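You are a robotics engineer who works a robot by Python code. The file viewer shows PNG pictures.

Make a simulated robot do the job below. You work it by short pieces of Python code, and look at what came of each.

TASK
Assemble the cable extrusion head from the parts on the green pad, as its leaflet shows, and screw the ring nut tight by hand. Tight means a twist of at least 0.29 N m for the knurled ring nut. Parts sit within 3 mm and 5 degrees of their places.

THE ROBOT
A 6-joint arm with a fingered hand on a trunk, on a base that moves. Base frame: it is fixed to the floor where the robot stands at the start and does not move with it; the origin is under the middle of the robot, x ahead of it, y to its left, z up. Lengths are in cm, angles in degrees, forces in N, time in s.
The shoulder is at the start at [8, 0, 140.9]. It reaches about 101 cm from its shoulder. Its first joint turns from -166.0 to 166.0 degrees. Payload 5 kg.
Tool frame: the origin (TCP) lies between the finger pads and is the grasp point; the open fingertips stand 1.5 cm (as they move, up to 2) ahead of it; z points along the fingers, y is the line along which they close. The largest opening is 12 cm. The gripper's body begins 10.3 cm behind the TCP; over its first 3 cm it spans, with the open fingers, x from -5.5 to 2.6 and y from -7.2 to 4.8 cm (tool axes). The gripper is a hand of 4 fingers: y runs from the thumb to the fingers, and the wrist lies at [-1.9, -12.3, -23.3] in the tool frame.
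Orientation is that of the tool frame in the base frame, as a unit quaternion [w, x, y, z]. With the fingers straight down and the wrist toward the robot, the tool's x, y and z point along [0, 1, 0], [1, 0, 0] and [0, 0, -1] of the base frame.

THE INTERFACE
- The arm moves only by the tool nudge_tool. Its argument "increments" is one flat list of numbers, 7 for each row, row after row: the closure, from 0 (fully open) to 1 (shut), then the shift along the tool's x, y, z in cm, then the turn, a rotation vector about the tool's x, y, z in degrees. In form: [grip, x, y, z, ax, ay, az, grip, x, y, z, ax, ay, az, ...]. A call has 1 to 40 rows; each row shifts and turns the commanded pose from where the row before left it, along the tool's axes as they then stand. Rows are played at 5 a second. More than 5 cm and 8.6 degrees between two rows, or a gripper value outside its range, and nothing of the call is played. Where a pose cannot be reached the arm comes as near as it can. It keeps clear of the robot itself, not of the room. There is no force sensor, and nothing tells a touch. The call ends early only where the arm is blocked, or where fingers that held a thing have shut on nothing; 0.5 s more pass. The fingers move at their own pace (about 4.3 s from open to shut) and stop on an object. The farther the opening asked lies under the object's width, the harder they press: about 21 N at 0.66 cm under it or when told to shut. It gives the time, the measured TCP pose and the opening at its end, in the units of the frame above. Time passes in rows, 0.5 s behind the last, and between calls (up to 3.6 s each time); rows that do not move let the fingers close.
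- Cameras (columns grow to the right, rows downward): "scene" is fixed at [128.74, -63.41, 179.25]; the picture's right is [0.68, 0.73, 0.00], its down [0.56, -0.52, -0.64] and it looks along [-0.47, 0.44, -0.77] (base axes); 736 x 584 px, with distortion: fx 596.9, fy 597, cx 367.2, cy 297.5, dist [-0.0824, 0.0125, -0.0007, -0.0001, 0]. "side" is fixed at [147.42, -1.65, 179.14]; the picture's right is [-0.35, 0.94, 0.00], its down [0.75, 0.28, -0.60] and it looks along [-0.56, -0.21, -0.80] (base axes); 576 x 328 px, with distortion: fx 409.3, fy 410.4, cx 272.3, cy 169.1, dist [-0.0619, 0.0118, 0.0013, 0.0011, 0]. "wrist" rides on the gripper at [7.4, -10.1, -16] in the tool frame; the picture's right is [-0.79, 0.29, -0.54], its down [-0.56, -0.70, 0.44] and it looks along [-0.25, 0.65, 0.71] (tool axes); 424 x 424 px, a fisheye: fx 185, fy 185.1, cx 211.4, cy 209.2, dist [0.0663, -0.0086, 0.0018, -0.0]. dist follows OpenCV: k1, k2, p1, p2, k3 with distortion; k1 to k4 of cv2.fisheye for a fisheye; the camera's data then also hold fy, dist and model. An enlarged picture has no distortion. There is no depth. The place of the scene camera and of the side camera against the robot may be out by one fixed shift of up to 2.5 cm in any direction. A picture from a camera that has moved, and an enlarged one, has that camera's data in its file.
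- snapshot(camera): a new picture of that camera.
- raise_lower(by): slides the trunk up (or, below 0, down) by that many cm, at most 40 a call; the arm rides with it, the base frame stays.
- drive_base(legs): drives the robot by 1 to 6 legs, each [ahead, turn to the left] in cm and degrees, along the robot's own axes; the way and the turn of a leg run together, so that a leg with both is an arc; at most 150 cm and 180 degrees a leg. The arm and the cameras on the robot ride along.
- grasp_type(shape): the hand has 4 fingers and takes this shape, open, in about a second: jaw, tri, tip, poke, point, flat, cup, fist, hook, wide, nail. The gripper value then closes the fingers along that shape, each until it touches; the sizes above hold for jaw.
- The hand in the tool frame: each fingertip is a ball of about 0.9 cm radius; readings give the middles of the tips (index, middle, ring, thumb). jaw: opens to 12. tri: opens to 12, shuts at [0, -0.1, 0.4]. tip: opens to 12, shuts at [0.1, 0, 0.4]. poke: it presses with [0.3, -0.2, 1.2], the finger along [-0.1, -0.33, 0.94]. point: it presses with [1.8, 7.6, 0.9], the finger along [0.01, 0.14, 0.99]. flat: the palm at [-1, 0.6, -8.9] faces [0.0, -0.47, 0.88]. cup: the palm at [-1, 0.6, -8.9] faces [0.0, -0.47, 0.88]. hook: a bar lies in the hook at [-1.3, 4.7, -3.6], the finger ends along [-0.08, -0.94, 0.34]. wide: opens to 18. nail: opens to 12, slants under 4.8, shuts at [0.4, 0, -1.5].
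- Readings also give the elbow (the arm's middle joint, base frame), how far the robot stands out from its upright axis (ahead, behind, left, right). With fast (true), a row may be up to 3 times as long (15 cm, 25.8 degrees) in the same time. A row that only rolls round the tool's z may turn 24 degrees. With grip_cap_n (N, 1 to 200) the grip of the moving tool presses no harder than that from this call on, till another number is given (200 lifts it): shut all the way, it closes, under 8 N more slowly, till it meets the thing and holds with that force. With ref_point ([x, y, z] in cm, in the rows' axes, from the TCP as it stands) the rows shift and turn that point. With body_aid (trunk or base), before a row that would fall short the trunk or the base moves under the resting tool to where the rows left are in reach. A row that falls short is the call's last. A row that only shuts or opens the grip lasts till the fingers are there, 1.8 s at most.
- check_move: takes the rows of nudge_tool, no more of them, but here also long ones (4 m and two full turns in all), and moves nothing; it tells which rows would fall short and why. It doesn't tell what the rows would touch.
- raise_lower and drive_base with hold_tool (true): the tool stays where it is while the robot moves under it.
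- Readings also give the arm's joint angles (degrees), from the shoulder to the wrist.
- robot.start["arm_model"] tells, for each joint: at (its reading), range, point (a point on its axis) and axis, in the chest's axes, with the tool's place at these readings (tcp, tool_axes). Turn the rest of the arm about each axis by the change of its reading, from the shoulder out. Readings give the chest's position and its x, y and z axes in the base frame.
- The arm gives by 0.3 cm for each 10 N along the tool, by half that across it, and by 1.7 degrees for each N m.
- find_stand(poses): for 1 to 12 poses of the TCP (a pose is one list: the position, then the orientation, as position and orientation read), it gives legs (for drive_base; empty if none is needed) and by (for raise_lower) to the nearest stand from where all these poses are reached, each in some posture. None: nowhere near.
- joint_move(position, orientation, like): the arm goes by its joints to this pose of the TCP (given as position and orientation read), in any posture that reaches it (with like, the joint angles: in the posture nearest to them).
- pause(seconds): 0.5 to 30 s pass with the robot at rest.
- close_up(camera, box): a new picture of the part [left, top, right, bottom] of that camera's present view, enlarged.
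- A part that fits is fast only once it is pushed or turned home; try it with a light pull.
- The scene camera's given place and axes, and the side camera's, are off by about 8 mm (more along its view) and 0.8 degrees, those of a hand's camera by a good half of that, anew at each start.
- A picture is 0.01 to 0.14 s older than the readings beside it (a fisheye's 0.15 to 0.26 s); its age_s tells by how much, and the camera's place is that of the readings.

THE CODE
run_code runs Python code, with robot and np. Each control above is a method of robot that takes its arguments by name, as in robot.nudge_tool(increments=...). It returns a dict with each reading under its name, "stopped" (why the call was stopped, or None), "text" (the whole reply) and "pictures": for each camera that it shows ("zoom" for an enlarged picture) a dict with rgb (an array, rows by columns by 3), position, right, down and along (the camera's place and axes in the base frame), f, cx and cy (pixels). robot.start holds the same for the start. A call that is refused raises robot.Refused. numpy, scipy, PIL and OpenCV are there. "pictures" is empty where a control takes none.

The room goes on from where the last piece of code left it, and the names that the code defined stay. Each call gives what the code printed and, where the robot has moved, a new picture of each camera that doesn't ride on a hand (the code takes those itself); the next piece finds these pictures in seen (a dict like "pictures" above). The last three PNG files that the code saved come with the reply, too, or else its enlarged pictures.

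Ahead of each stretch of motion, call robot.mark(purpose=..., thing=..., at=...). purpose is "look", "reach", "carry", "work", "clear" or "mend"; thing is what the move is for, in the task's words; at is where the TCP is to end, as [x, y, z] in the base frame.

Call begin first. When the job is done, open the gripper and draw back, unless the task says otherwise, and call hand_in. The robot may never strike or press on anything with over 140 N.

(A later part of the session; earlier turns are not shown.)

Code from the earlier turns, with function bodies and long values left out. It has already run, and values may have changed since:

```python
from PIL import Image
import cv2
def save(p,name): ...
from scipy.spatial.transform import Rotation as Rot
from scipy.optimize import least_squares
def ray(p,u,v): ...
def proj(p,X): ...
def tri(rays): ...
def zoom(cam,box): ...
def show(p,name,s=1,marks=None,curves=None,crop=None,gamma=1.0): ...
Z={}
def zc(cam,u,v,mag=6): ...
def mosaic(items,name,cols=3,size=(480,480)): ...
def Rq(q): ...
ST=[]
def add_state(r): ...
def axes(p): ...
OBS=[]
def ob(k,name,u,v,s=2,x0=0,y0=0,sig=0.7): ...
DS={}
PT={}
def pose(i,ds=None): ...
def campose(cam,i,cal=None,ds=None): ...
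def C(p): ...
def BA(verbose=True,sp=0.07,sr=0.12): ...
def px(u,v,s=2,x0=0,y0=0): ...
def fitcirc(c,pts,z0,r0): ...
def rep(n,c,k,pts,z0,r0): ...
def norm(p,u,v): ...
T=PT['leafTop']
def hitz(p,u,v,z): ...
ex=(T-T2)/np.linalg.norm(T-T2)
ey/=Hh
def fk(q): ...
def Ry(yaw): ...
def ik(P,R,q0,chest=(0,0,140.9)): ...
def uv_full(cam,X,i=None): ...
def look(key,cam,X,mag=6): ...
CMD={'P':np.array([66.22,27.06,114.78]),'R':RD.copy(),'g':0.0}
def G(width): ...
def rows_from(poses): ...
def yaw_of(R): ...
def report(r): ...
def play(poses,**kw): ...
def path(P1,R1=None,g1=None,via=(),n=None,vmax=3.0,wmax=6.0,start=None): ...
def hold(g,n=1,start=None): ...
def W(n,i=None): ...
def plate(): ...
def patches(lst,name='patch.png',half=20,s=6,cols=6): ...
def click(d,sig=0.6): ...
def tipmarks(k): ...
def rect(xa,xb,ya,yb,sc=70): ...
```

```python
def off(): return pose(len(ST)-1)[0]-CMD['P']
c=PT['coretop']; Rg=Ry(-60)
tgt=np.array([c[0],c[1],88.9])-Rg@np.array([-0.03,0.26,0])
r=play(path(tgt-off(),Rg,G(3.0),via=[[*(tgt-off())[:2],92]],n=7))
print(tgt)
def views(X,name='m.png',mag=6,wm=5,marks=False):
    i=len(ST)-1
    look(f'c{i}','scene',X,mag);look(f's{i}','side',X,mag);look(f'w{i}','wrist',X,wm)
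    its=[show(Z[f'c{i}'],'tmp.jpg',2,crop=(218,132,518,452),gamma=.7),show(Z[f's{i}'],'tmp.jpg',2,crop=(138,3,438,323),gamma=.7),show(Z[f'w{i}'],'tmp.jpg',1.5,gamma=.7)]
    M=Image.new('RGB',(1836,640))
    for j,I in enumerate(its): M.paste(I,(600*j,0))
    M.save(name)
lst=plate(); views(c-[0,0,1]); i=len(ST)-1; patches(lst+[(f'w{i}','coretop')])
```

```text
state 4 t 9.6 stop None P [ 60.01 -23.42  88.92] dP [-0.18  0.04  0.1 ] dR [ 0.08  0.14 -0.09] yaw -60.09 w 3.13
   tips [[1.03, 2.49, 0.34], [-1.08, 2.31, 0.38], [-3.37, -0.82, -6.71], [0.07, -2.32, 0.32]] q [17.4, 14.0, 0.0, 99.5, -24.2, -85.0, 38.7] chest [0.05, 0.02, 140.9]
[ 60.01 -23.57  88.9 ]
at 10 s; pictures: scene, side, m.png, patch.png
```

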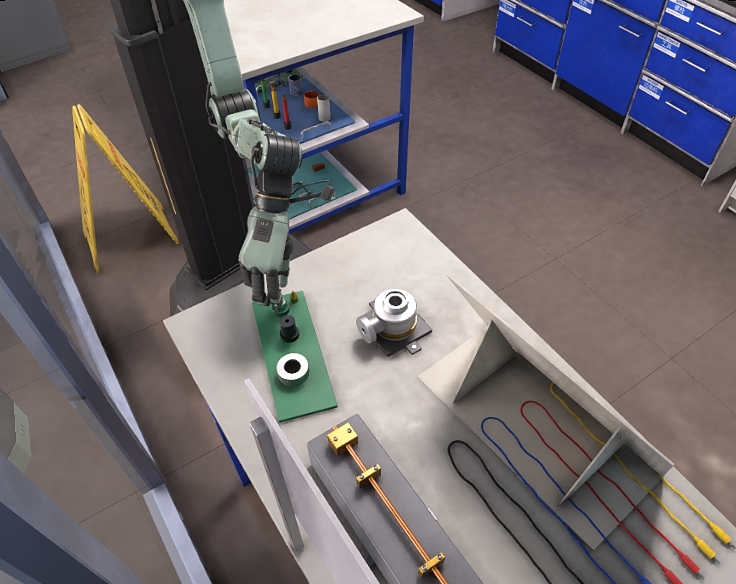

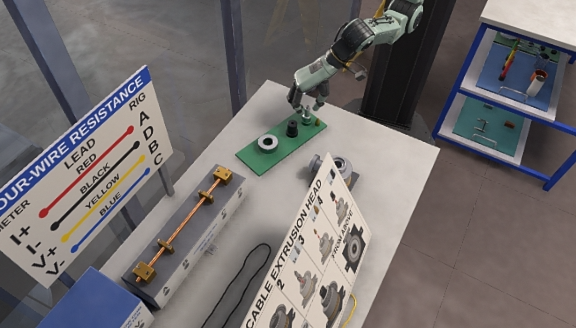

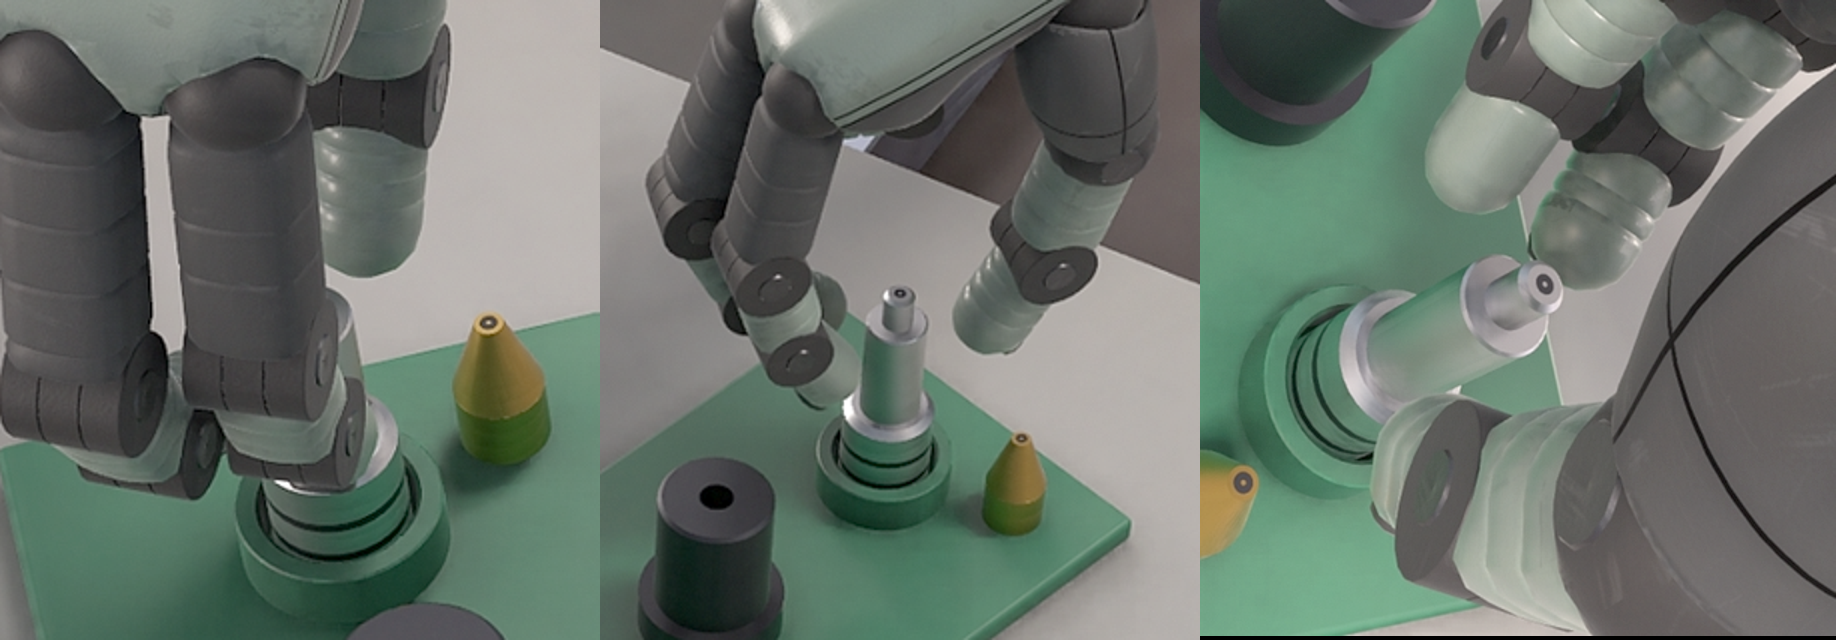

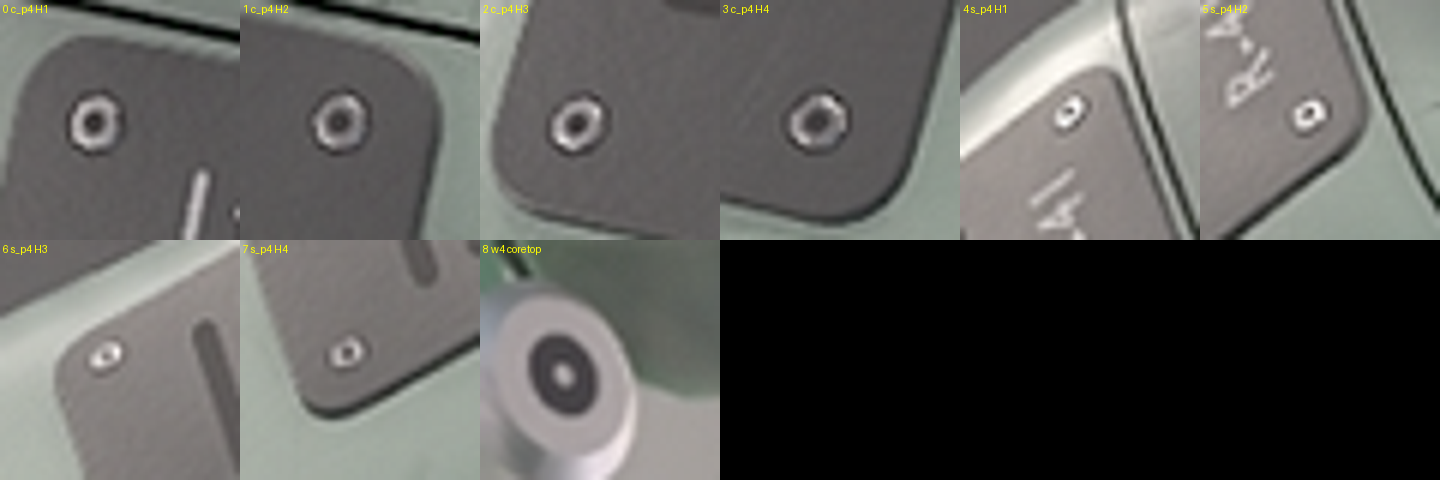

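```python
click({0:(95,123),1:(340,123),2:(577,124),3:(818,121),4:(1070,111),5:(1309,114),6:(106,355),7:(347,353),8:(563,375)})
ob('w4','tiptop',1243-1200,482.5,1.5)
BA(False); print(DS[4],pose(4)[0],PT['coretop'],off())
P,R=pose(4); print('core in tool',R.T@(PT['coretop']-P))
c=PT['coretop']
tgt=np.array([c[0],c[1],c[2]-1.08])-Rg@np.array([-0.0,0.24,0]); print(tgt-P)
pp=path(tgt-off(),Rg,G(2.2),n=2)
r=play(pp+hold(1.0,2,pp[-1]),grip_cap_n=14)
views(c-[0,0,1])
```

```text
cost 22.9 n 146
[-0.02 -0.07  0.03 -0.03  0.   -0.01] [ 59.99 -23.49  88.95] [ 60.14 -23.73  89.91] [-0.21 -0.03  0.13]
core in tool [ 0.01  0.29 -0.96]
[ 0.03 -0.04 -0.12]
state 5 t 12.2 stop None P [ 60.16 -23.51  88.74] dP [-0.06 -0.01  0.04] dR [-0.03  0.11 -0.09] yaw -60.09 w 0.81
   tips [[1.13, 1.08, 0.38], [-1.18, 1.21, 0.34], [-3.34, -0.84, -7.24], [-0.01, -1.19, 0.41]] q [17.4, 14.0, 0.0, 99.1, -24.2, -84.6, 38.8] chest [0.05, 0.01, 140.9]
at 12 s; pictures: scene, side, m.png
```

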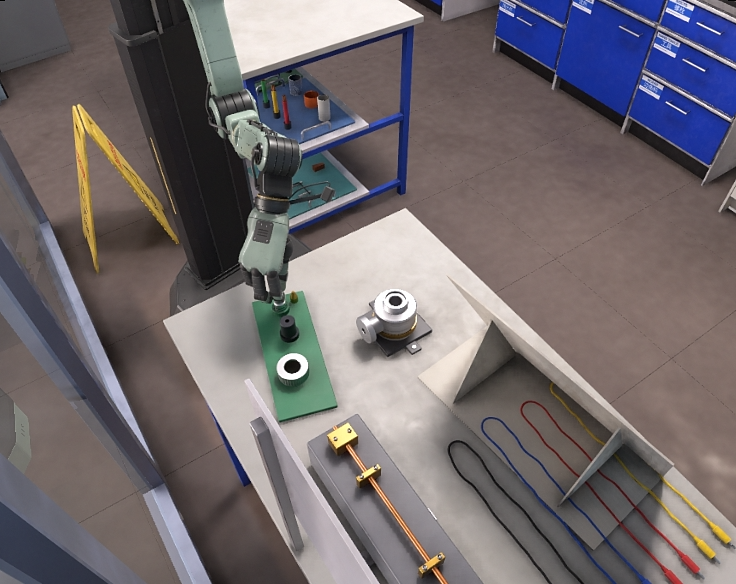

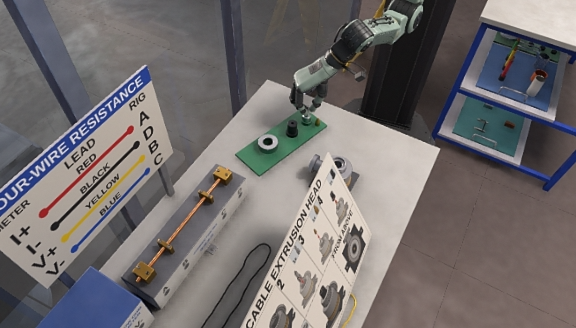

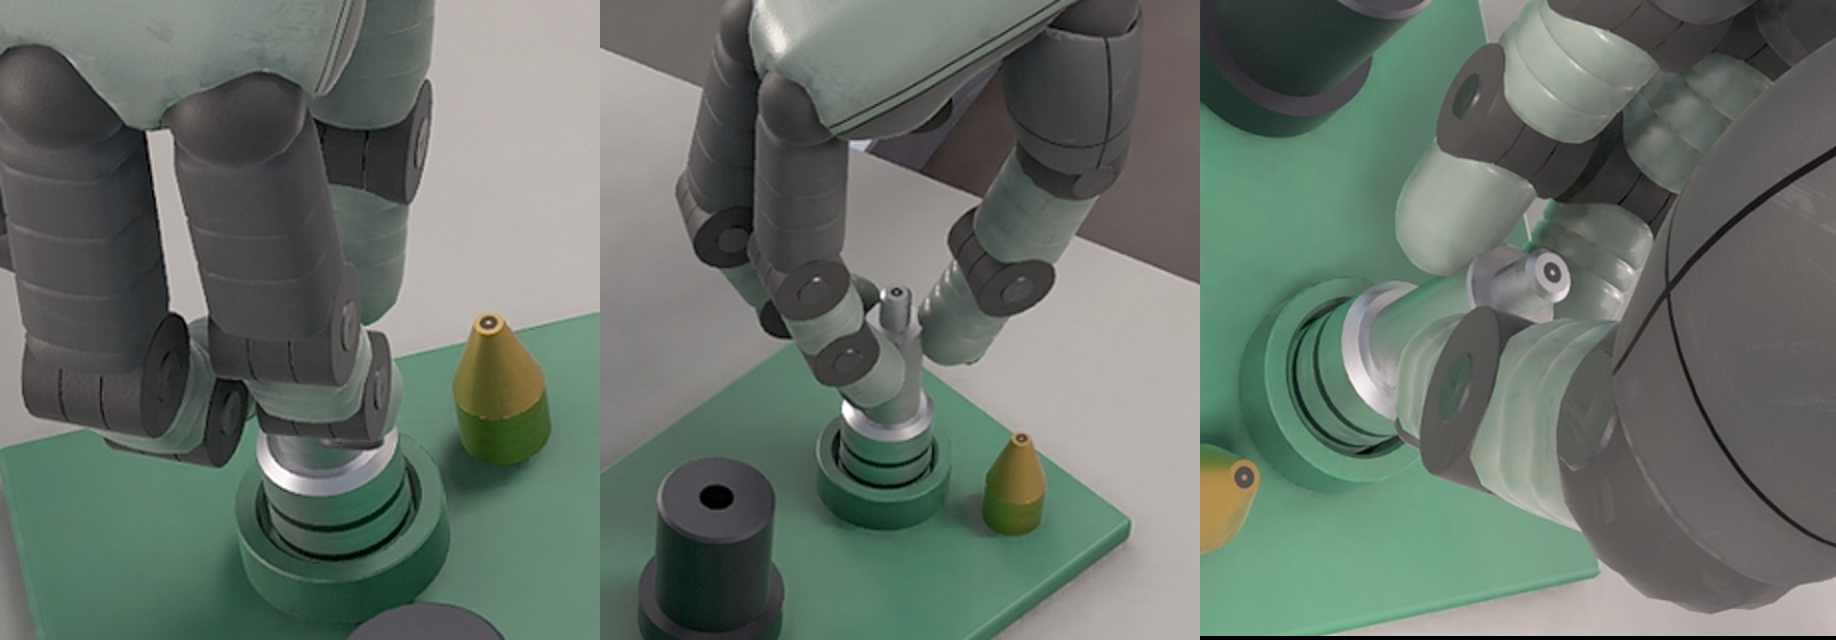

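```python
b=PT['bore'].copy()
robot.mark(purpose='carry',thing='core (steel mandrel)',at=[78.7,-9.2,92.1])
hov=np.array([b[0],b[1],97.2])-Rg@np.array([0,0.27,0])+[0.12,0.02,-0.08]
p1=path(CMD['P']+[0,0,3.0],n=6)[:-1]
p2=path(hov,via=[CMD['P']+[0,0,14],hov+[-3,-2,5]],start=p1[-1],vmax=2.6)
print(np.array([p[0] for p in p1+p2]))
r=play(p1+p2)
def autoplate():
    i=len(ST)-1; out=[]
    for k,n in plate():
        cands=[o for o in OBS if o[1]==n and o[0][0]==k[0] and o[0] in MANUAL]
        o=min(cands,key=lambda o:abs(yaw_of(ST[Z[o[0]]['st']]['R'])-yaw_of(ST[i]['R']))+.3*np.linalg.norm(ST[Z[o[0]]['st']]['P']-ST[i]['P']))
        g=lambda k:cv2.cvtColor(Z[k]['rgb'],cv2.COLOR_RGB2GRAY).astype(np.float32)
        h=6 if k[0]=='c' else 5
        t=cv2.getRectSubPix(g(o[0]),(2*h+1,2*h+1),(o[2],o[3])); u,v=[int(round(x)) for x in proj(C(k),W(n))]
        a=cv2.getRectSubPix(g(k),(2*h+25,2*h+25),(u,v)); m=cv2.matchTemplate(a,t,cv2.TM_CCOEFF_NORMED)
        m2=cv2.resize(m,None,fx=10,fy=10,interpolation=cv2.INTER_CUBIC); y,x=np.unravel_index(m2.argmax(),m2.shape)
        du,dv=(x+.5)/10-.5-12,(y+.5)/10-.5-12; out.append(f'{k[0]}{n}:{m.max():.2f}({du:.1f},{dv:.1f})')
        if m.max()>.7: OBS.append((k,n,u+du,v+dv,0.6))
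    print(*out)
MANUAL={o[0] for o in OBS}
autoplate(); views([b[0],b[1],93.5])
```

```text
[[ 60.22 -23.5   88.92]
 [ 60.22 -23.5   89.48]
 [ 60.22 -23.5   90.2 ]
 [ 60.22 -23.5   90.92]
 [ 60.22 -23.5   91.48]
 [ 60.23 -23.49  91.77]
 [ 60.28 -23.45  92.59]
 [ 60.48 -23.29  93.84]
 [ 61.   -22.88  95.38]
 [ 61.95 -22.13  96.96]
 [ 63.33 -21.04  98.34]
 [ 65.03 -19.69  99.39]
 [ 66.94 -18.19 100.08]
 [ 68.93 -16.62 100.45]
 [ 70.92 -15.07 100.53]
 [ 72.83 -13.59 100.34]
 [ 74.57 -12.24  99.94]
 [ 76.09 -11.09  99.36]
 [ 77.3  -10.18  98.65]
 [ 78.16  -9.55  97.93]
 [ 78.64  -9.22  97.35]
 [ 78.78  -9.12  97.12]]
state 6 t 17.1 stop None P [78.69 -9.01 97.2 ] dP [-0.09  0.11  0.08] dR [ 0.05  0.25 -0.09] yaw -60.09 w 0.65
   tips [[1.08, 0.99, 0.33], [-1.2, 1.18, 0.55], [-3.4, -0.43, -7.74], [-0.01, -1.19, 0.41]] q [-0.5, 40.9, 0.0, 69.1, -31.6, -89.8, 54.9] chest [0.07, 0.02, 140.9]
cH1:0.63(-4.7,-1.3) cH2:0.70(-4.5,-1.9) cH3:0.64(-4.5,-1.7) cH4:0.82(-5.0,-2.1) sH1:0.76(-10.3,-0.2) sH2:0.64(-1.8,-3.2) sH3:0.57(-1.6,-3.2) sH4:0.56(-2.2,-3.3)
at 17 s; pictures: scene, side, m.png
```

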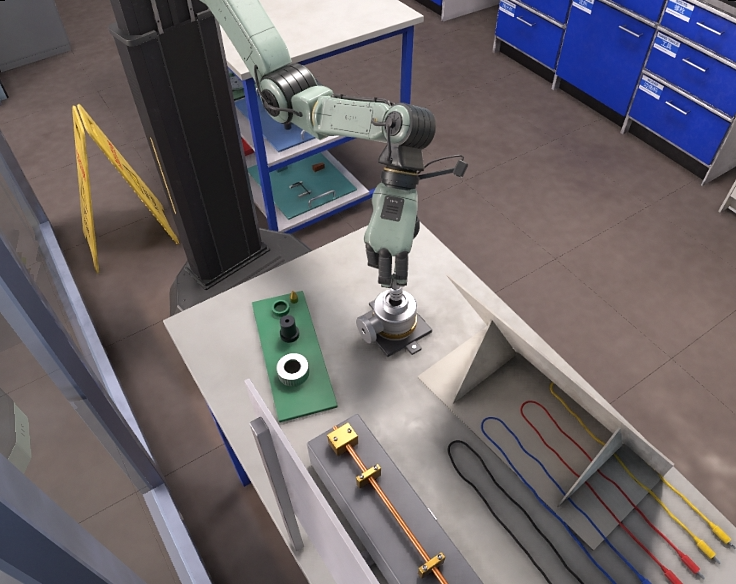

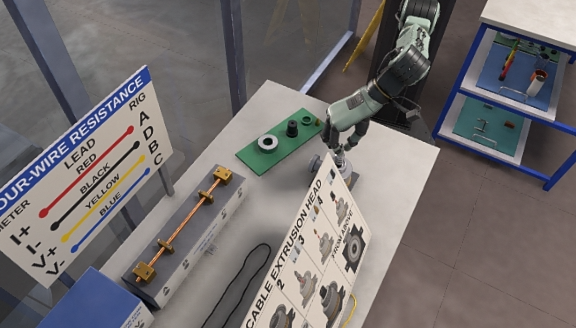

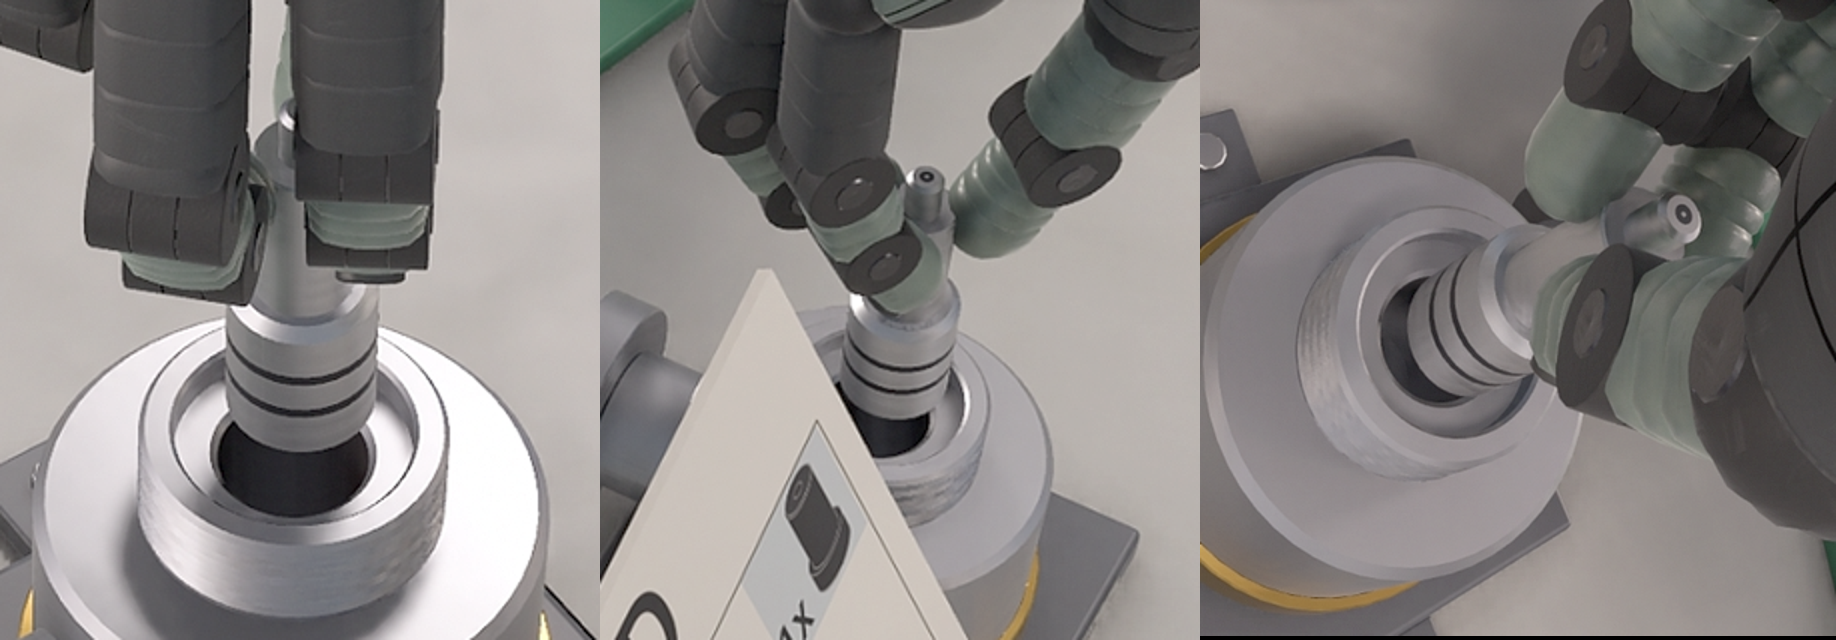

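```python
OBS[:]=[o for o in OBS if o[0] not in('c_p6','s_p6')]
patches([(f'{c}_p6',f'H{j}') for c in 'cs' for j in (1,2,3,4)],cols=8,half=15)
look('w6z','wrist',[b[0],b[1],92.3],7.5)
def circle(cn,ax,r,n=120):
    ax=np.asarray(ax,float)/np.linalg.norm(ax); e1=np.cross(ax,[0,1,0]); e1/=np.linalg.norm(e1); e2=np.cross(ax,e1); t=np.linspace(0,2*np.pi,n,endpoint=False)
    return np.asarray(cn)+r*(np.cos(t)[:,None]*e1+np.sin(t)[:,None]*e2)
UP=np.array([0,0,1.])
BODY=[(0,1.335),(0.64,2.0),(0.64,2.475),(-1.17,4.02)]
def curves(k,base,ax,model,n=60): return [proj(C(k),circle(base+np.asarray(ax)*h,ax,r_,n)) for h,r_ in model]
M=Image.new('RGB',(1600,1648))
M.paste(show(Z['c6'],'tmp.jpg',4,crop=(268,235,468,435),gamma=.8,curves=curves('c6',b,UP,BODY)),(0,0))
M.paste(show(Z['s6'],'tmp.jpg',4,crop=(188,70,388,270),gamma=.8,curves=curves('s6',b,UP,BODY)),(800,0))
M.paste(show(Z['w6z'],'tmp.jpg',2,gamma=.8,curves=curves('w6z',b,UP,BODY)),(0,800)); M.save('m.png')
```

```text
at 17 s; pictures: patch.png, m.png
```

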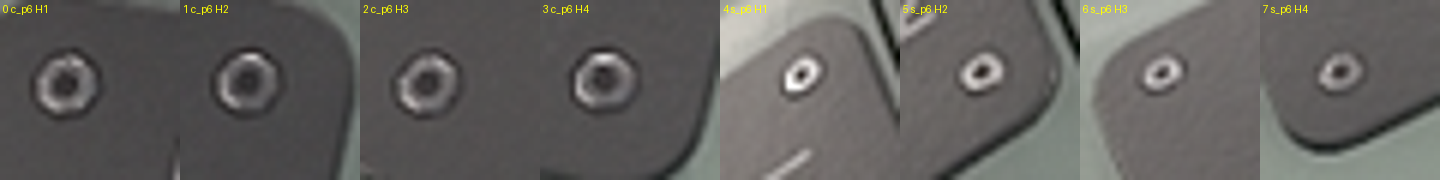

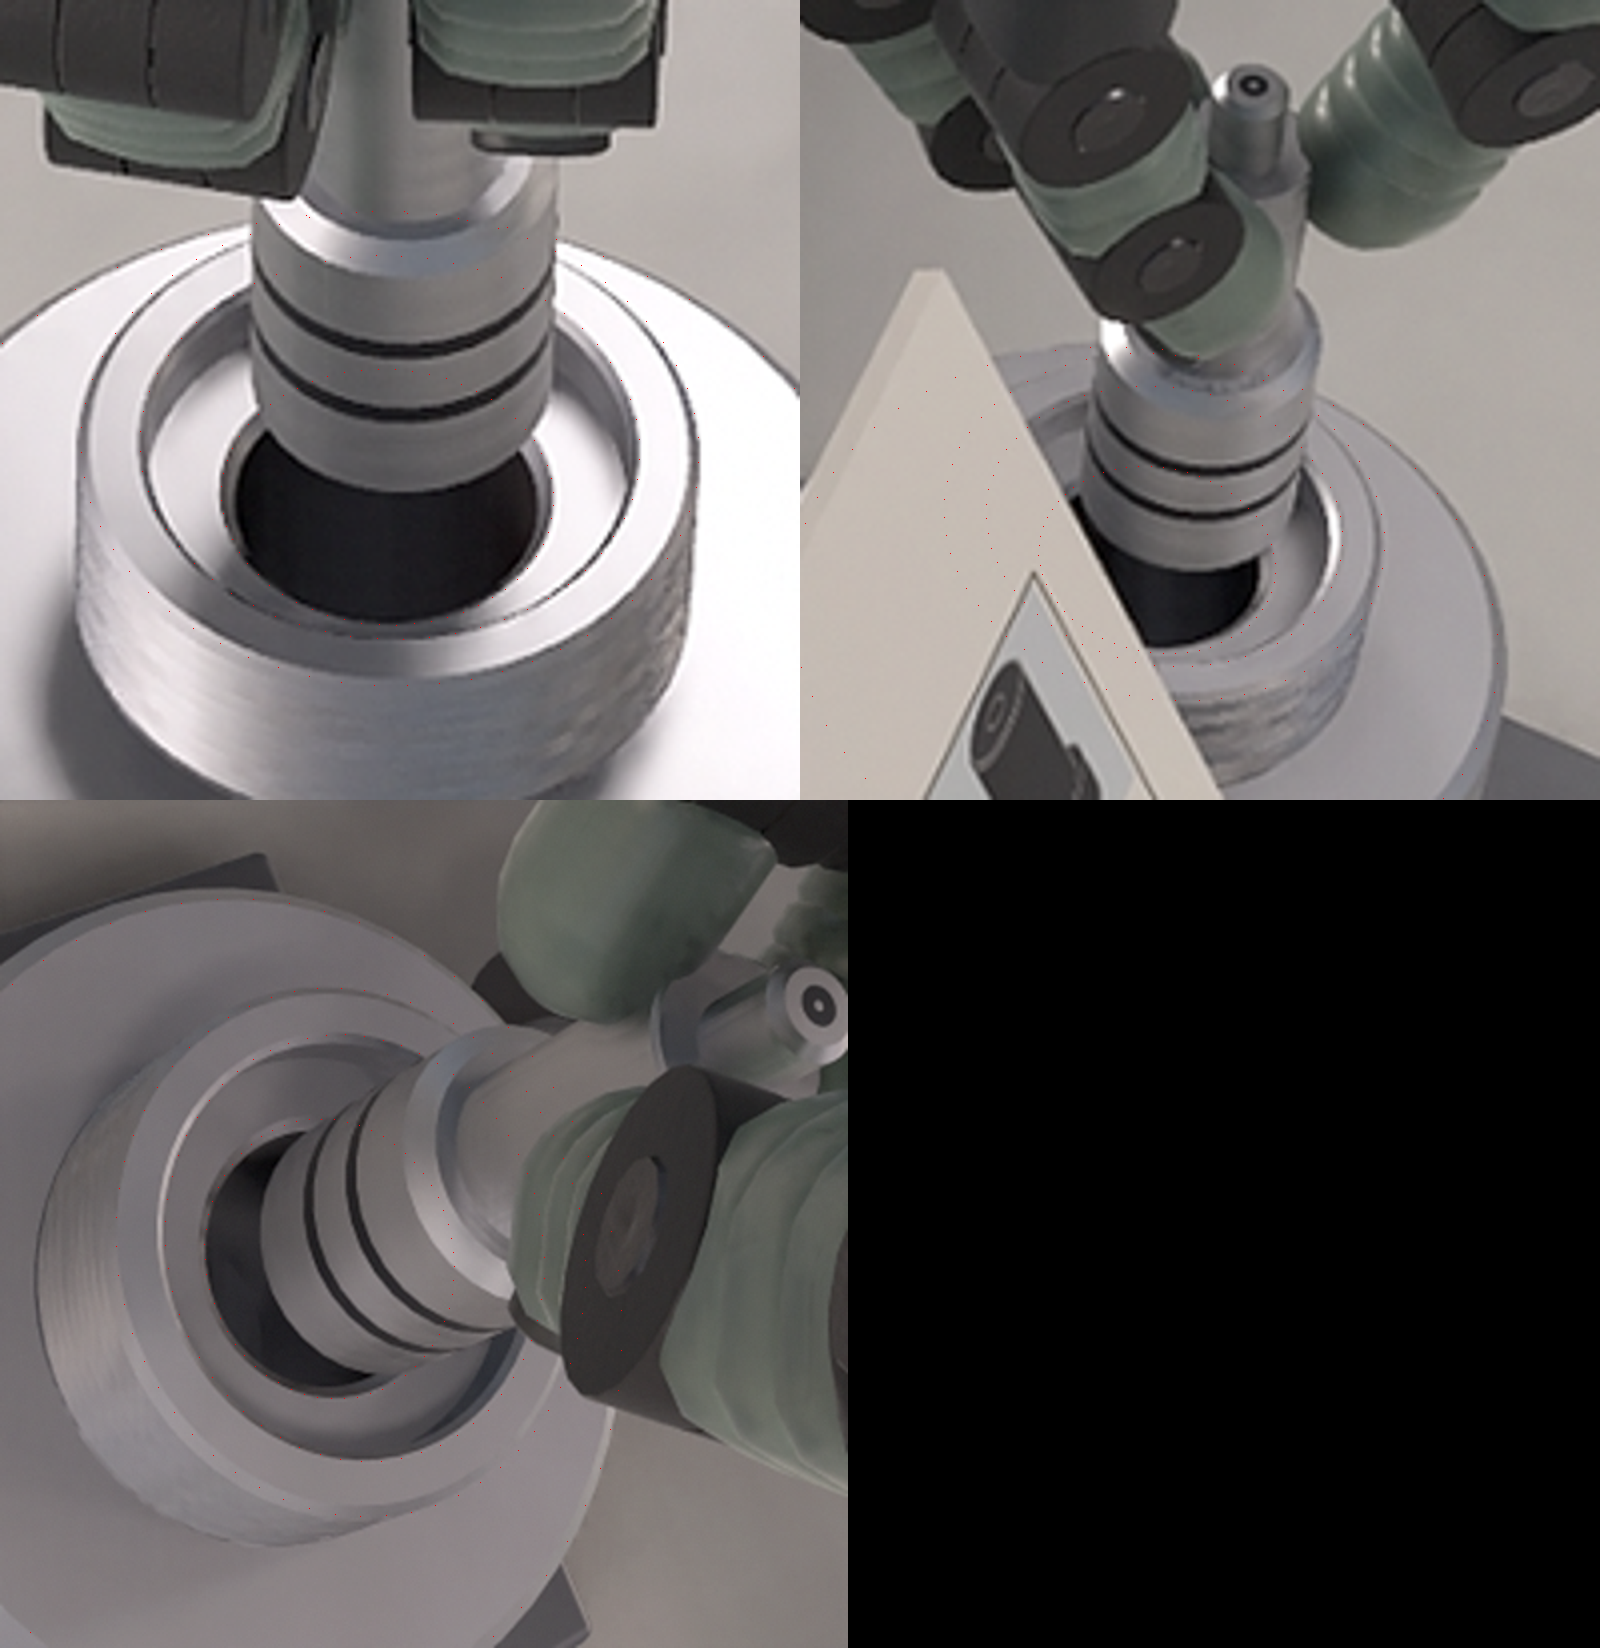

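```python
click({0:(67,85),1:(247,82),2:(428,84),3:(604,81),4:(802,75),5:(982,73),6:(1162,74),7:(1340,73)}); MANUAL|={'c_p6','s_p6'}
def cdist(uv,pt):
    a=uv; d=np.roll(uv,-1,0)-a; t=np.clip(((pt-a)*d).sum(1)/(d*d).sum(1),0,1); q=a+t[:,None]*d; e=np.linalg.norm(q-pt,axis=1); j=e.argmin()
    return e[j]*np.sign(d[j,0]*(pt-q[j])[1]-d[j,1]*(pt-q[j])[0])
def shiftfit(k,name,groups,sig=0.8):
    c=PT[name]; cs=[(proj(C(k),circle(c+UP*h,UP,r_)),np.array(p)) for (h,r_),p in groups]
    S=least_squares(lambda x:[cdist(uv+x,q) for uv,p in cs for q in p],[0,0]); uv=proj(C(k),c)+S.x
    print(k,'shift',S.x,'res',S.fun); OBS.append((k,name,uv[0],uv[1],sig))
w_=lambda L:[px(u,v-800) for u,v in L]; s_=lambda L:[px(u-800,v,4,188,70) for u,v in L]; c_=lambda L:[px(u,v,4,268,235) for u,v in L]
shiftfit('w6z','bore',[(BODY[0],w_([(200,1240),(330,1397),(300,1122),(240,1350)])),(BODY[1],w_([(156,1230),(335,1033),(360,1459),(460,1425)])),(BODY[2],w_([(117,1230),(330,988)]))])
shiftfit('s6','bore',[(BODY[1],s_([(1342,535),(1040,412)])),(BODY[2],s_([(1381,535)])),((-1.3,4.02),s_([(1507,660),(1430,470)]))],1.2)
BA(False); b=PT['bore'].copy(); print(b,DS[6],off())
def gray(k): return cv2.cvtColor(Z[k]['rgb'],cv2.COLOR_RGB2GRAY).astype(np.float32)
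from scipy.ndimage import map_coordinates
def ridge(k,base,ax,h,r_,arc=62,rng=5):
    p=C(k); X=circle(base+ax*h,ax,r_,72); n=(X-base-ax*h)/r_; v=p['position']-base; v-=ax*(v@ax); v/=np.linalg.norm(v)
    uv=proj(p,X); tg=np.roll(uv,-1,0)-np.roll(uv,1,0); nr=np.stack([tg[:,1],-tg[:,0]],1); nr/=np.linalg.norm(nr,axis=1)[:,None]
    g=gray(k); s=np.arange(-rng,rng+.1,.25); out=[]
    for j in np.where(n@v>np.cos(np.radians(arc)))[0]:
        q=uv[j]+s[:,None]*nr[j]; I=map_coordinates(g,[q[:,1],q[:,0]],order=1); w=np.clip((I.min()+.5*(np.median(np.sort(I)[-15:])-I.min()))-I,0,None)
        if w.sum()>0: out.append(uv[j]+nr[j]*(w@s)/w.sum())
    return out
def axof(x): a=np.array([x[3],x[4],1.]); return a/np.linalg.norm(a)
data={('c6',0):c_([(270,352),(320,397),(400,415),(480,399),(535,355)]),('c6',1):c_([(270,290),(320,333),(400,351),(480,335),(540,290)]),
('s6',0):s_([(1120,493),(1205,516),(1280,493)]),('s6',1):s_([(1125,447),(1210,470),(1285,448)]),('w6z',0):w_([(309,1205),(350,1312),(420,1351)]),('w6z',1):w_([(351,1175),(390,1280),(470,1329)])}
tops={'s6':s_([(1254,86)])[0],'w6z':w_([(818,1005)])[0]}
x=np.array([b[0],b[1],91.2,0,0,.9,1.7])
for it in range(3):
    def f(x):
        a=axof(x); r_=[]
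        for (k,j),P_ in data.items():
            uv=proj(C(k),circle(x[:3]+a*x[5+j],a,1.2)); r_+=[cdist(uv,np.array(q)) for q in P_]
        for k,t in tops.items(): r_+=list(3*(proj(C(k),x[:3]+a*7.0)-t))
        return r_
    S=least_squares(f,x,loss='soft_l1'); x=S.x; print(x[:3],np.degrees(x[3:5]),x[5:],np.std(S.fun),S.fun[-4:])
    data={(k,j):ridge(k,x[:3],axof(x),x[5+j],1.2,rng=4 if k=='s6' else 6) for k,j in data}
corefit=x; print('bottom-bore',x[:3]-b,'top',x[:3]+7*axof(x)-b)
```

```text
w6z shift [-2.22 -0.88] res [ 0.29 -0.09 -1.66 -1.05  2.5   0.04 -0.35 -1.7  -2.79 -0.85]
s6 shift [ 1.  -3.1] res [-1.06 -0.85 -1.96  1.77  1.02]
cost 27.3 n 166
  res ('s6', 'bore') [-0.93  2.53]
[78.8  -9.36 90.16] [-0.04 -0.03  0.02  0.11 -0.06  0.  ] [-0.14  0.07  0.1 ]
[78.71 -9.16 91.34] [ 0.45 -1.81] [1.06 1.88] 0.5776247947743322 [0.21 1.45 0.32 0.  ]
[78.72 -9.16 91.34] [ 0.33 -1.84] [1.08 1.88] 0.35249775191576166 [0.32 1.39 0.36 0.09]
[78.72 -9.16 91.34] [ 0.32 -1.84] [1.08 1.88] 0.40639612133916747 [0.29 1.4  0.36 0.09]
bottom-bore [-0.08  0.2   1.17] top [-0.04 -0.02  8.17]
at 17 s; pictures: none, as the robot has not moved
```

```python
def align(base,ax,target):
    v=np.cross(ax,UP); Q=Rot.from_rotvec(v/np.linalg.norm(v)*np.arcsin(np.linalg.norm(v))).as_matrix() if np.linalg.norm(v)>1e-9 else np.eye(3)
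    P,R=pose(len(ST)-1); Pn=np.asarray(target)+Q@(P-base)
    return CMD['P']+Pn-P,Q@CMD['R']
Pn,Rn=align(x[:3],axof(x),[b[0],b[1],90.5])
p1=path(Pn,Rn,n=4); p2=path(Pn-[0,0,1.0],n=4,start=p1[-1])
r=play(p1+p2)
autoplate(); BA(False); print(off())
views([b[0],b[1],92.5],wm=6)
```

```text
state 7 t 19.0 stop None P [78.72 -9.2  95.29] dP [-0.11 -0.07  0.01] dR [ 0.15 -0.01 -0.2 ] yaw -60.2 w 0.65
   tips [[1.08, 0.99, 0.33], [-1.2, 1.18, 0.55], [-3.4, -0.43, -7.74], [-0.01, -1.19, 0.41]] q [-1.1, 39.9, 0.0, 66.8, -33.5, -86.8, 56.9] chest [0.06, 0.02, 140.9]
cH1:0.78(1.3,1.4) cH2:0.84(0.9,1.7) cH3:0.90(1.1,1.8) cH4:0.91(0.9,1.8) sH1:0.93(1.2,0.9) sH2:0.94(1.9,1.8) sH3:0.88(1.2,1.2) sH4:0.87(1.8,1.1)
cost 29.5 n 182
  res ('w_th0', 'T3') [ 1.39 -6.16]
  res ('s6', 'bore') [-0.8   2.42]
[-0.1  -0.04 -0.05]
at 19 s; pictures: scene, side, m.png
```

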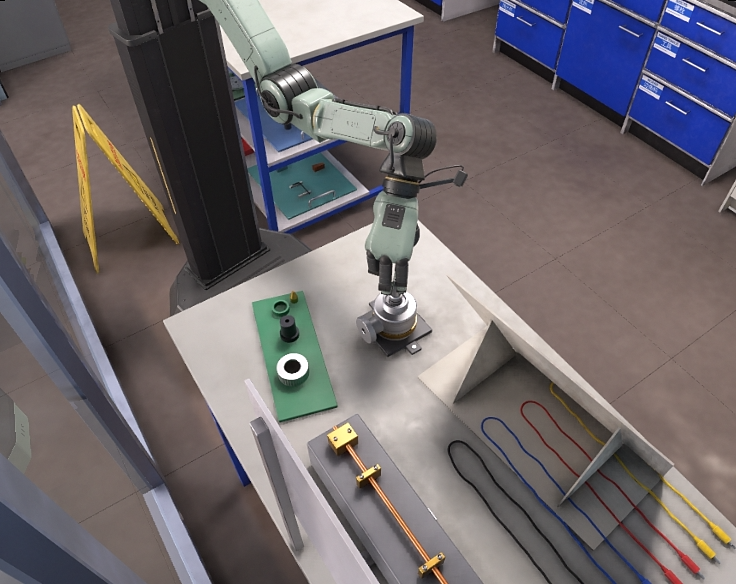

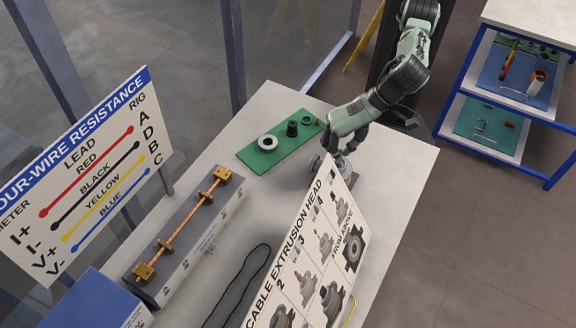

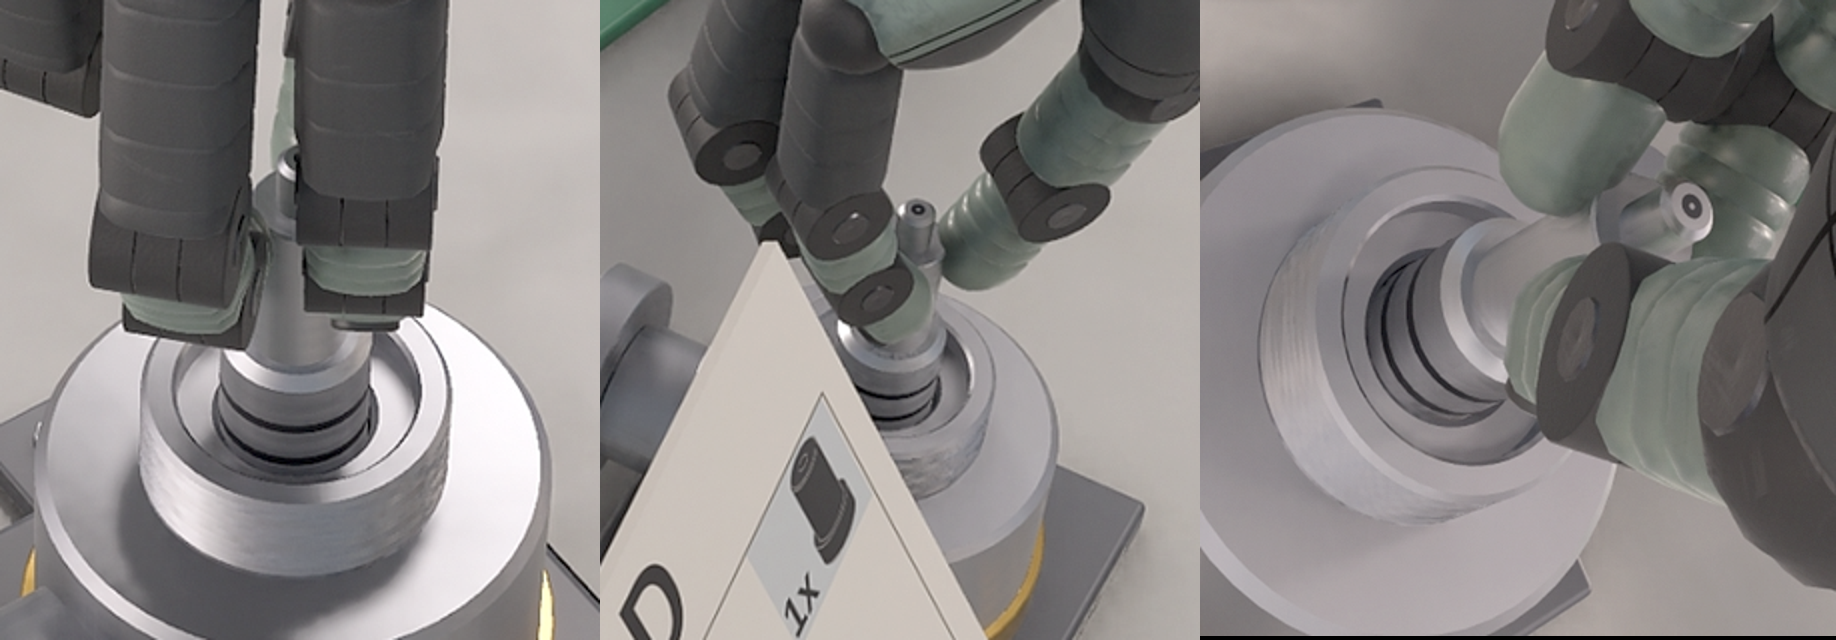

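```python
def vtri(c=None,s=None,w=None,i=None):
    i=len(ST)-1 if i is None else i; R_=[]
    if c: R_.append(ray(C(f'c{i}'),*px(c[0],c[1],2,218,132)))
    if s: R_.append(ray(C(f's{i}'),*px(s[0]-600,s[1],2,138,3)))
    if w: R_.append(ray(C(f'w{i}'),*px(w[0]-1200,w[1],1.5)))
    X,e=tri(R_); P,R=pose(i); print('point',X,'rel bore',X-PT['bore'],'in tool',R.T@(X-P),e); return X
X=vtri(s=(918,210),w=(1692,206))
dz=X[2]-93.0
r=play(path(CMD['P']+[*np.clip((PT['bore']-X)[:2],-.08,.08),-dz],n=10))
autoplate(); BA(False); print(off())
views([b[0],b[1],92.],wm=6)
```

```text
point [78.82 -9.43 96.4 ] rel bore [ 0.02 -0.05  6.22] in tool [-0.05  0.31 -1.16] [0.0, 0.0]
state 8 t 21.4 stop None P [78.74 -9.23 92.13] dP [-0.07 -0.16  0.25] dR [ 0.18 -0.12 -0.2 ] yaw -60.2 w 0.6
   tips [[1.08, 0.99, 0.33], [-1.2, 1.18, 0.55], [-3.4, -0.43, -7.74], [0.0, -1.1, 0.28]] q [-1.1, 39.2, 0.0, 62.9, -33.7, -82.9, 59.5] chest [0.04, 0.01, 140.9]
cH1:0.89(1.2,0.8) cH2:0.92(1.1,0.9) cH3:0.76(0.6,1.2) cH4:0.84(0.8,1.2) sH1:0.94(-0.1,1.2) sH2:0.93(0.1,1.2) sH3:0.88(-0.3,1.2) sH4:0.84(-0.3,1.9)
cost 30.2 n 198
  res ('w_th0', 'T3') [ 1.43 -6.09]
  res ('s6', 'bore') [-0.84  2.5 ]
[-0.05 -0.15  0.22]
at 21 s; pictures: scene, side, m.png
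```

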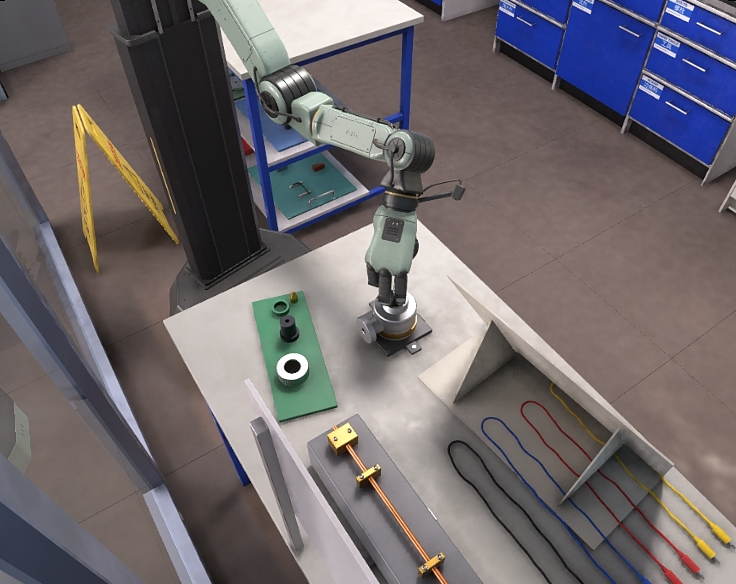

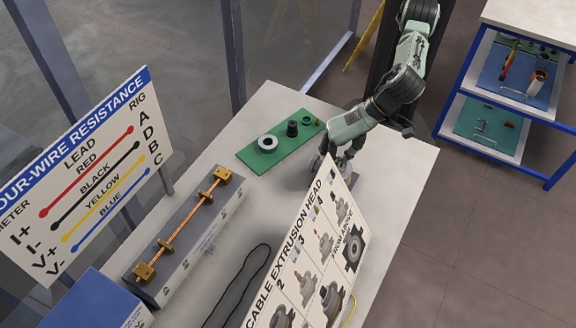

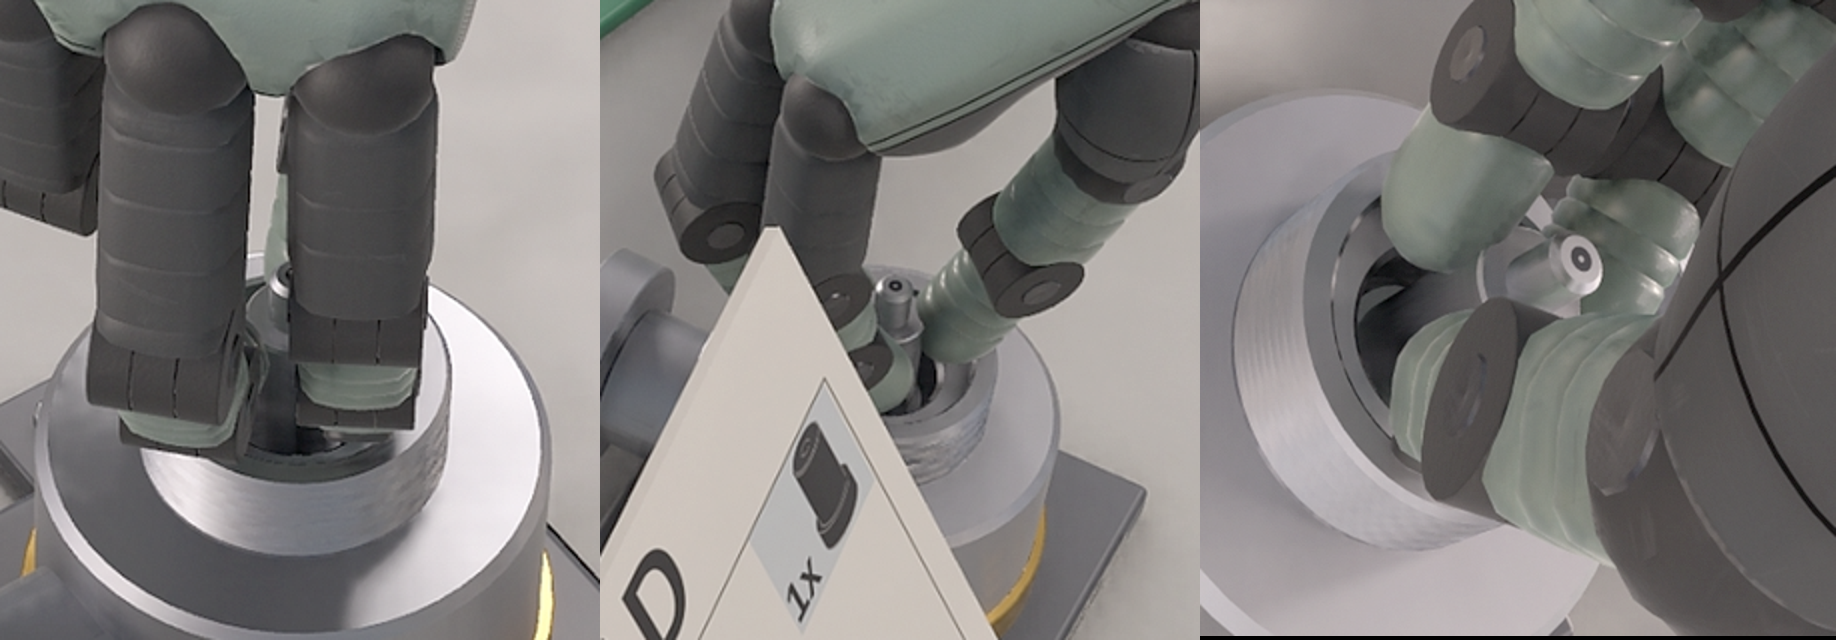

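```python
X=vtri(s=(895,286),w=(1580.5,258.5))
for j in (0,1,3):
    t=W(f'T{j}')-PT['bore']; rr=np.hypot(*t[:2]); print(j,round(rr,2),round(t[2],2),'dist to rim edge',round(np.hypot(max(2.0-rr,0),t[2]-.64),2))
```

```text
point [78.87 -9.55 93.26] rel bore [ 0.07 -0.17  3.07] in tool [-0.07  0.37 -1.15] [0.02, 0.02]
0 1.4 1.6 dist to rim edge 1.13
1 1.56 1.4 dist to rim edge 0.88
3 1.24 1.59 dist to rim edge 1.22
at 21 s; pictures: none, as the robot has not moved
```

```python
robot.mark(purpose='clear',thing='core (steel mandrel)',at=[78.7,-9.2,94.6])
P_,R_=CMD['P'].copy(),CMD['R'].copy()
r=play([(P_+[0,0,z],R_,G(2.2)) for z in (0.15,0.25,0.35,0.6,1.1,1.8,2.4,2.7)])
autoplate(); BA(False); print(off())
views([b[0],b[1],92.],wm=6)
```

```text
state 9 t 23.3 stop None P [78.69 -9.11 94.71] dP [-0.12 -0.04  0.13] dR [ 0.04 -0.04 -0.2 ] yaw -60.2 w 2.42
   tips [[1.14, 2.04, 0.4], [-1.21, 2.05, 0.46], [-3.32, -0.77, -6.6], [0.02, -2.1, 0.29]] q [-1.2, 39.6, 0.0, 66.4, -33.6, -86.2, 57.4] chest [0.05, 0.01, 140.9]
cH1:0.82(-1.1,1.4) cH2:0.87(-1.1,1.2) cH3:0.87(-1.2,1.2) cH4:0.94(-0.8,1.1) sH1:0.87(-0.8,0.8) sH2:0.85(-1.2,1.7) sH3:0.79(-0.4,1.8) sH4:0.83(-1.1,1.6)
cost 33.5 n 214
  res ('w_th0', 'T3') [ 1.46 -6.04]
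  res ('s6', 'bore') [-0.89  2.57]
[-0.13 -0.05  0.08]
at 23 s; pictures: scene, side, m.png
```

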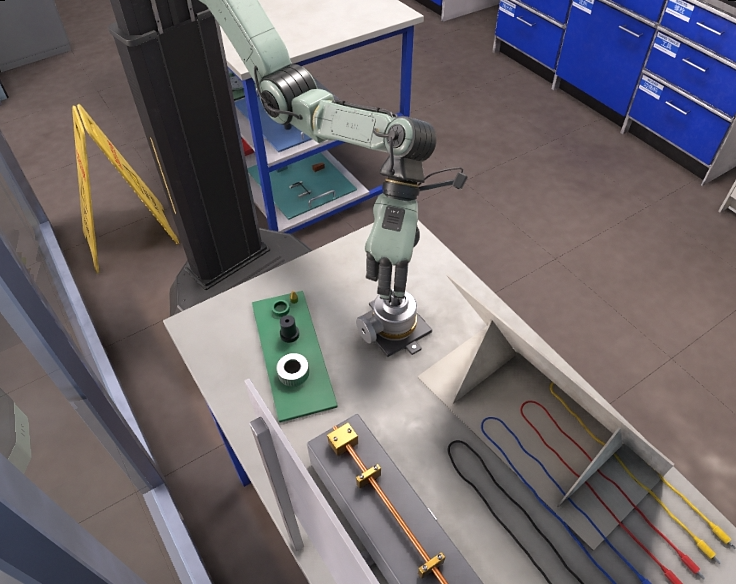

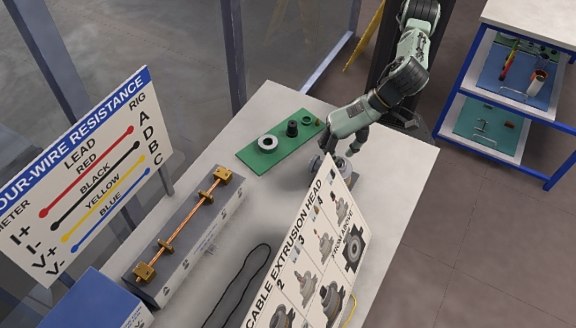

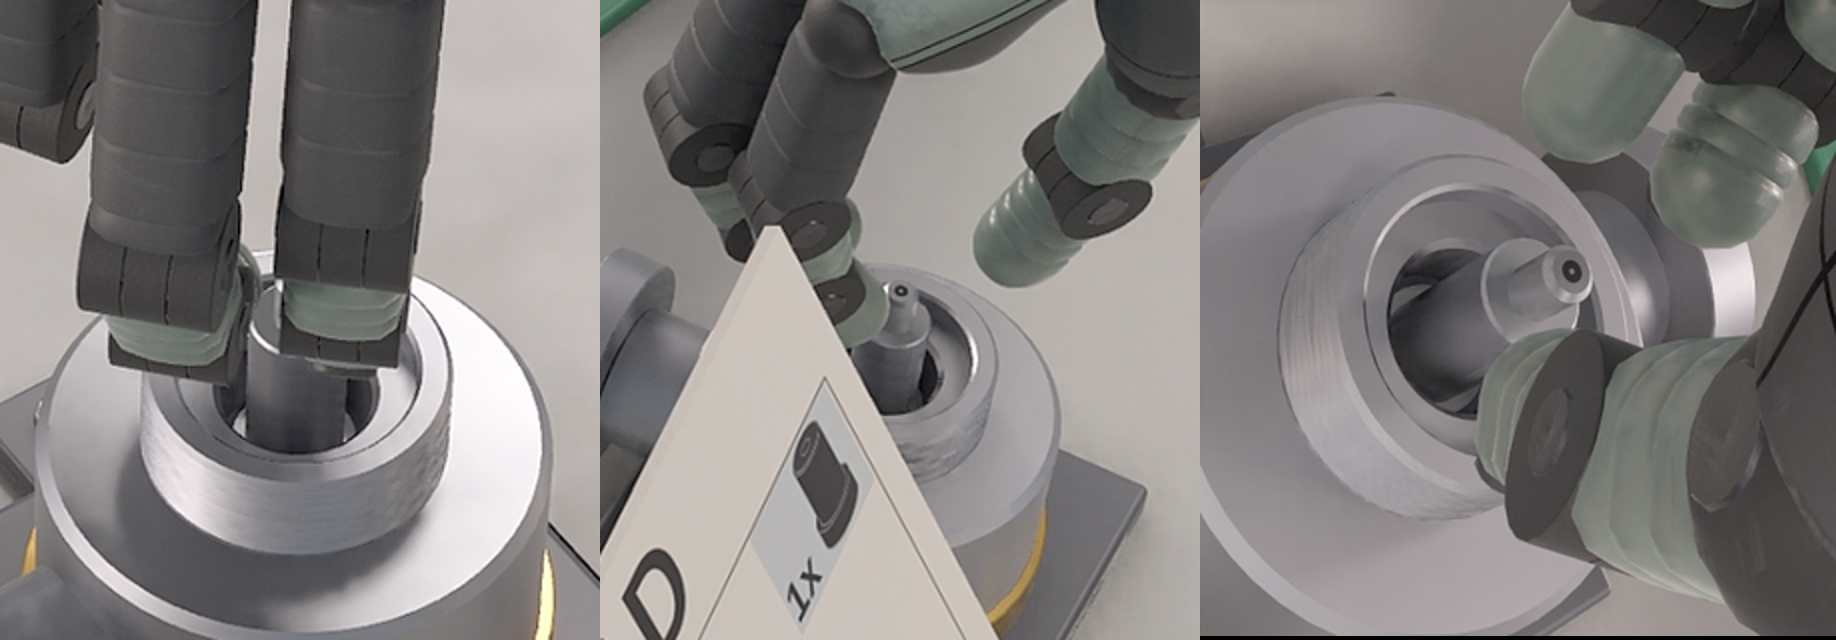

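```python
X=vtri(s=(902,290.5),w=(1572,270.5)); 
ob('s9','pin',902-600,290.5,2,138,3); ob('w9','pin',1572-1200,270.5,1.5); BA(False); print(PT['pin'],PT['bore'])
```

```text
point [78.84 -9.41 93.17] rel bore [ 0.04 -0.04  2.96] in tool [0.01 0.29 1.5 ] [0.02, 0.02]
cost 34.0 n 215
  res ('w_th0', 'T3') [ 1.58 -6.05]
  res ('s6', 'bore') [-0.87  2.66]
[78.84 -9.42 93.16] [78.8  -9.38 90.2 ]
at 23 s; pictures: none, as the robot has not moved
```

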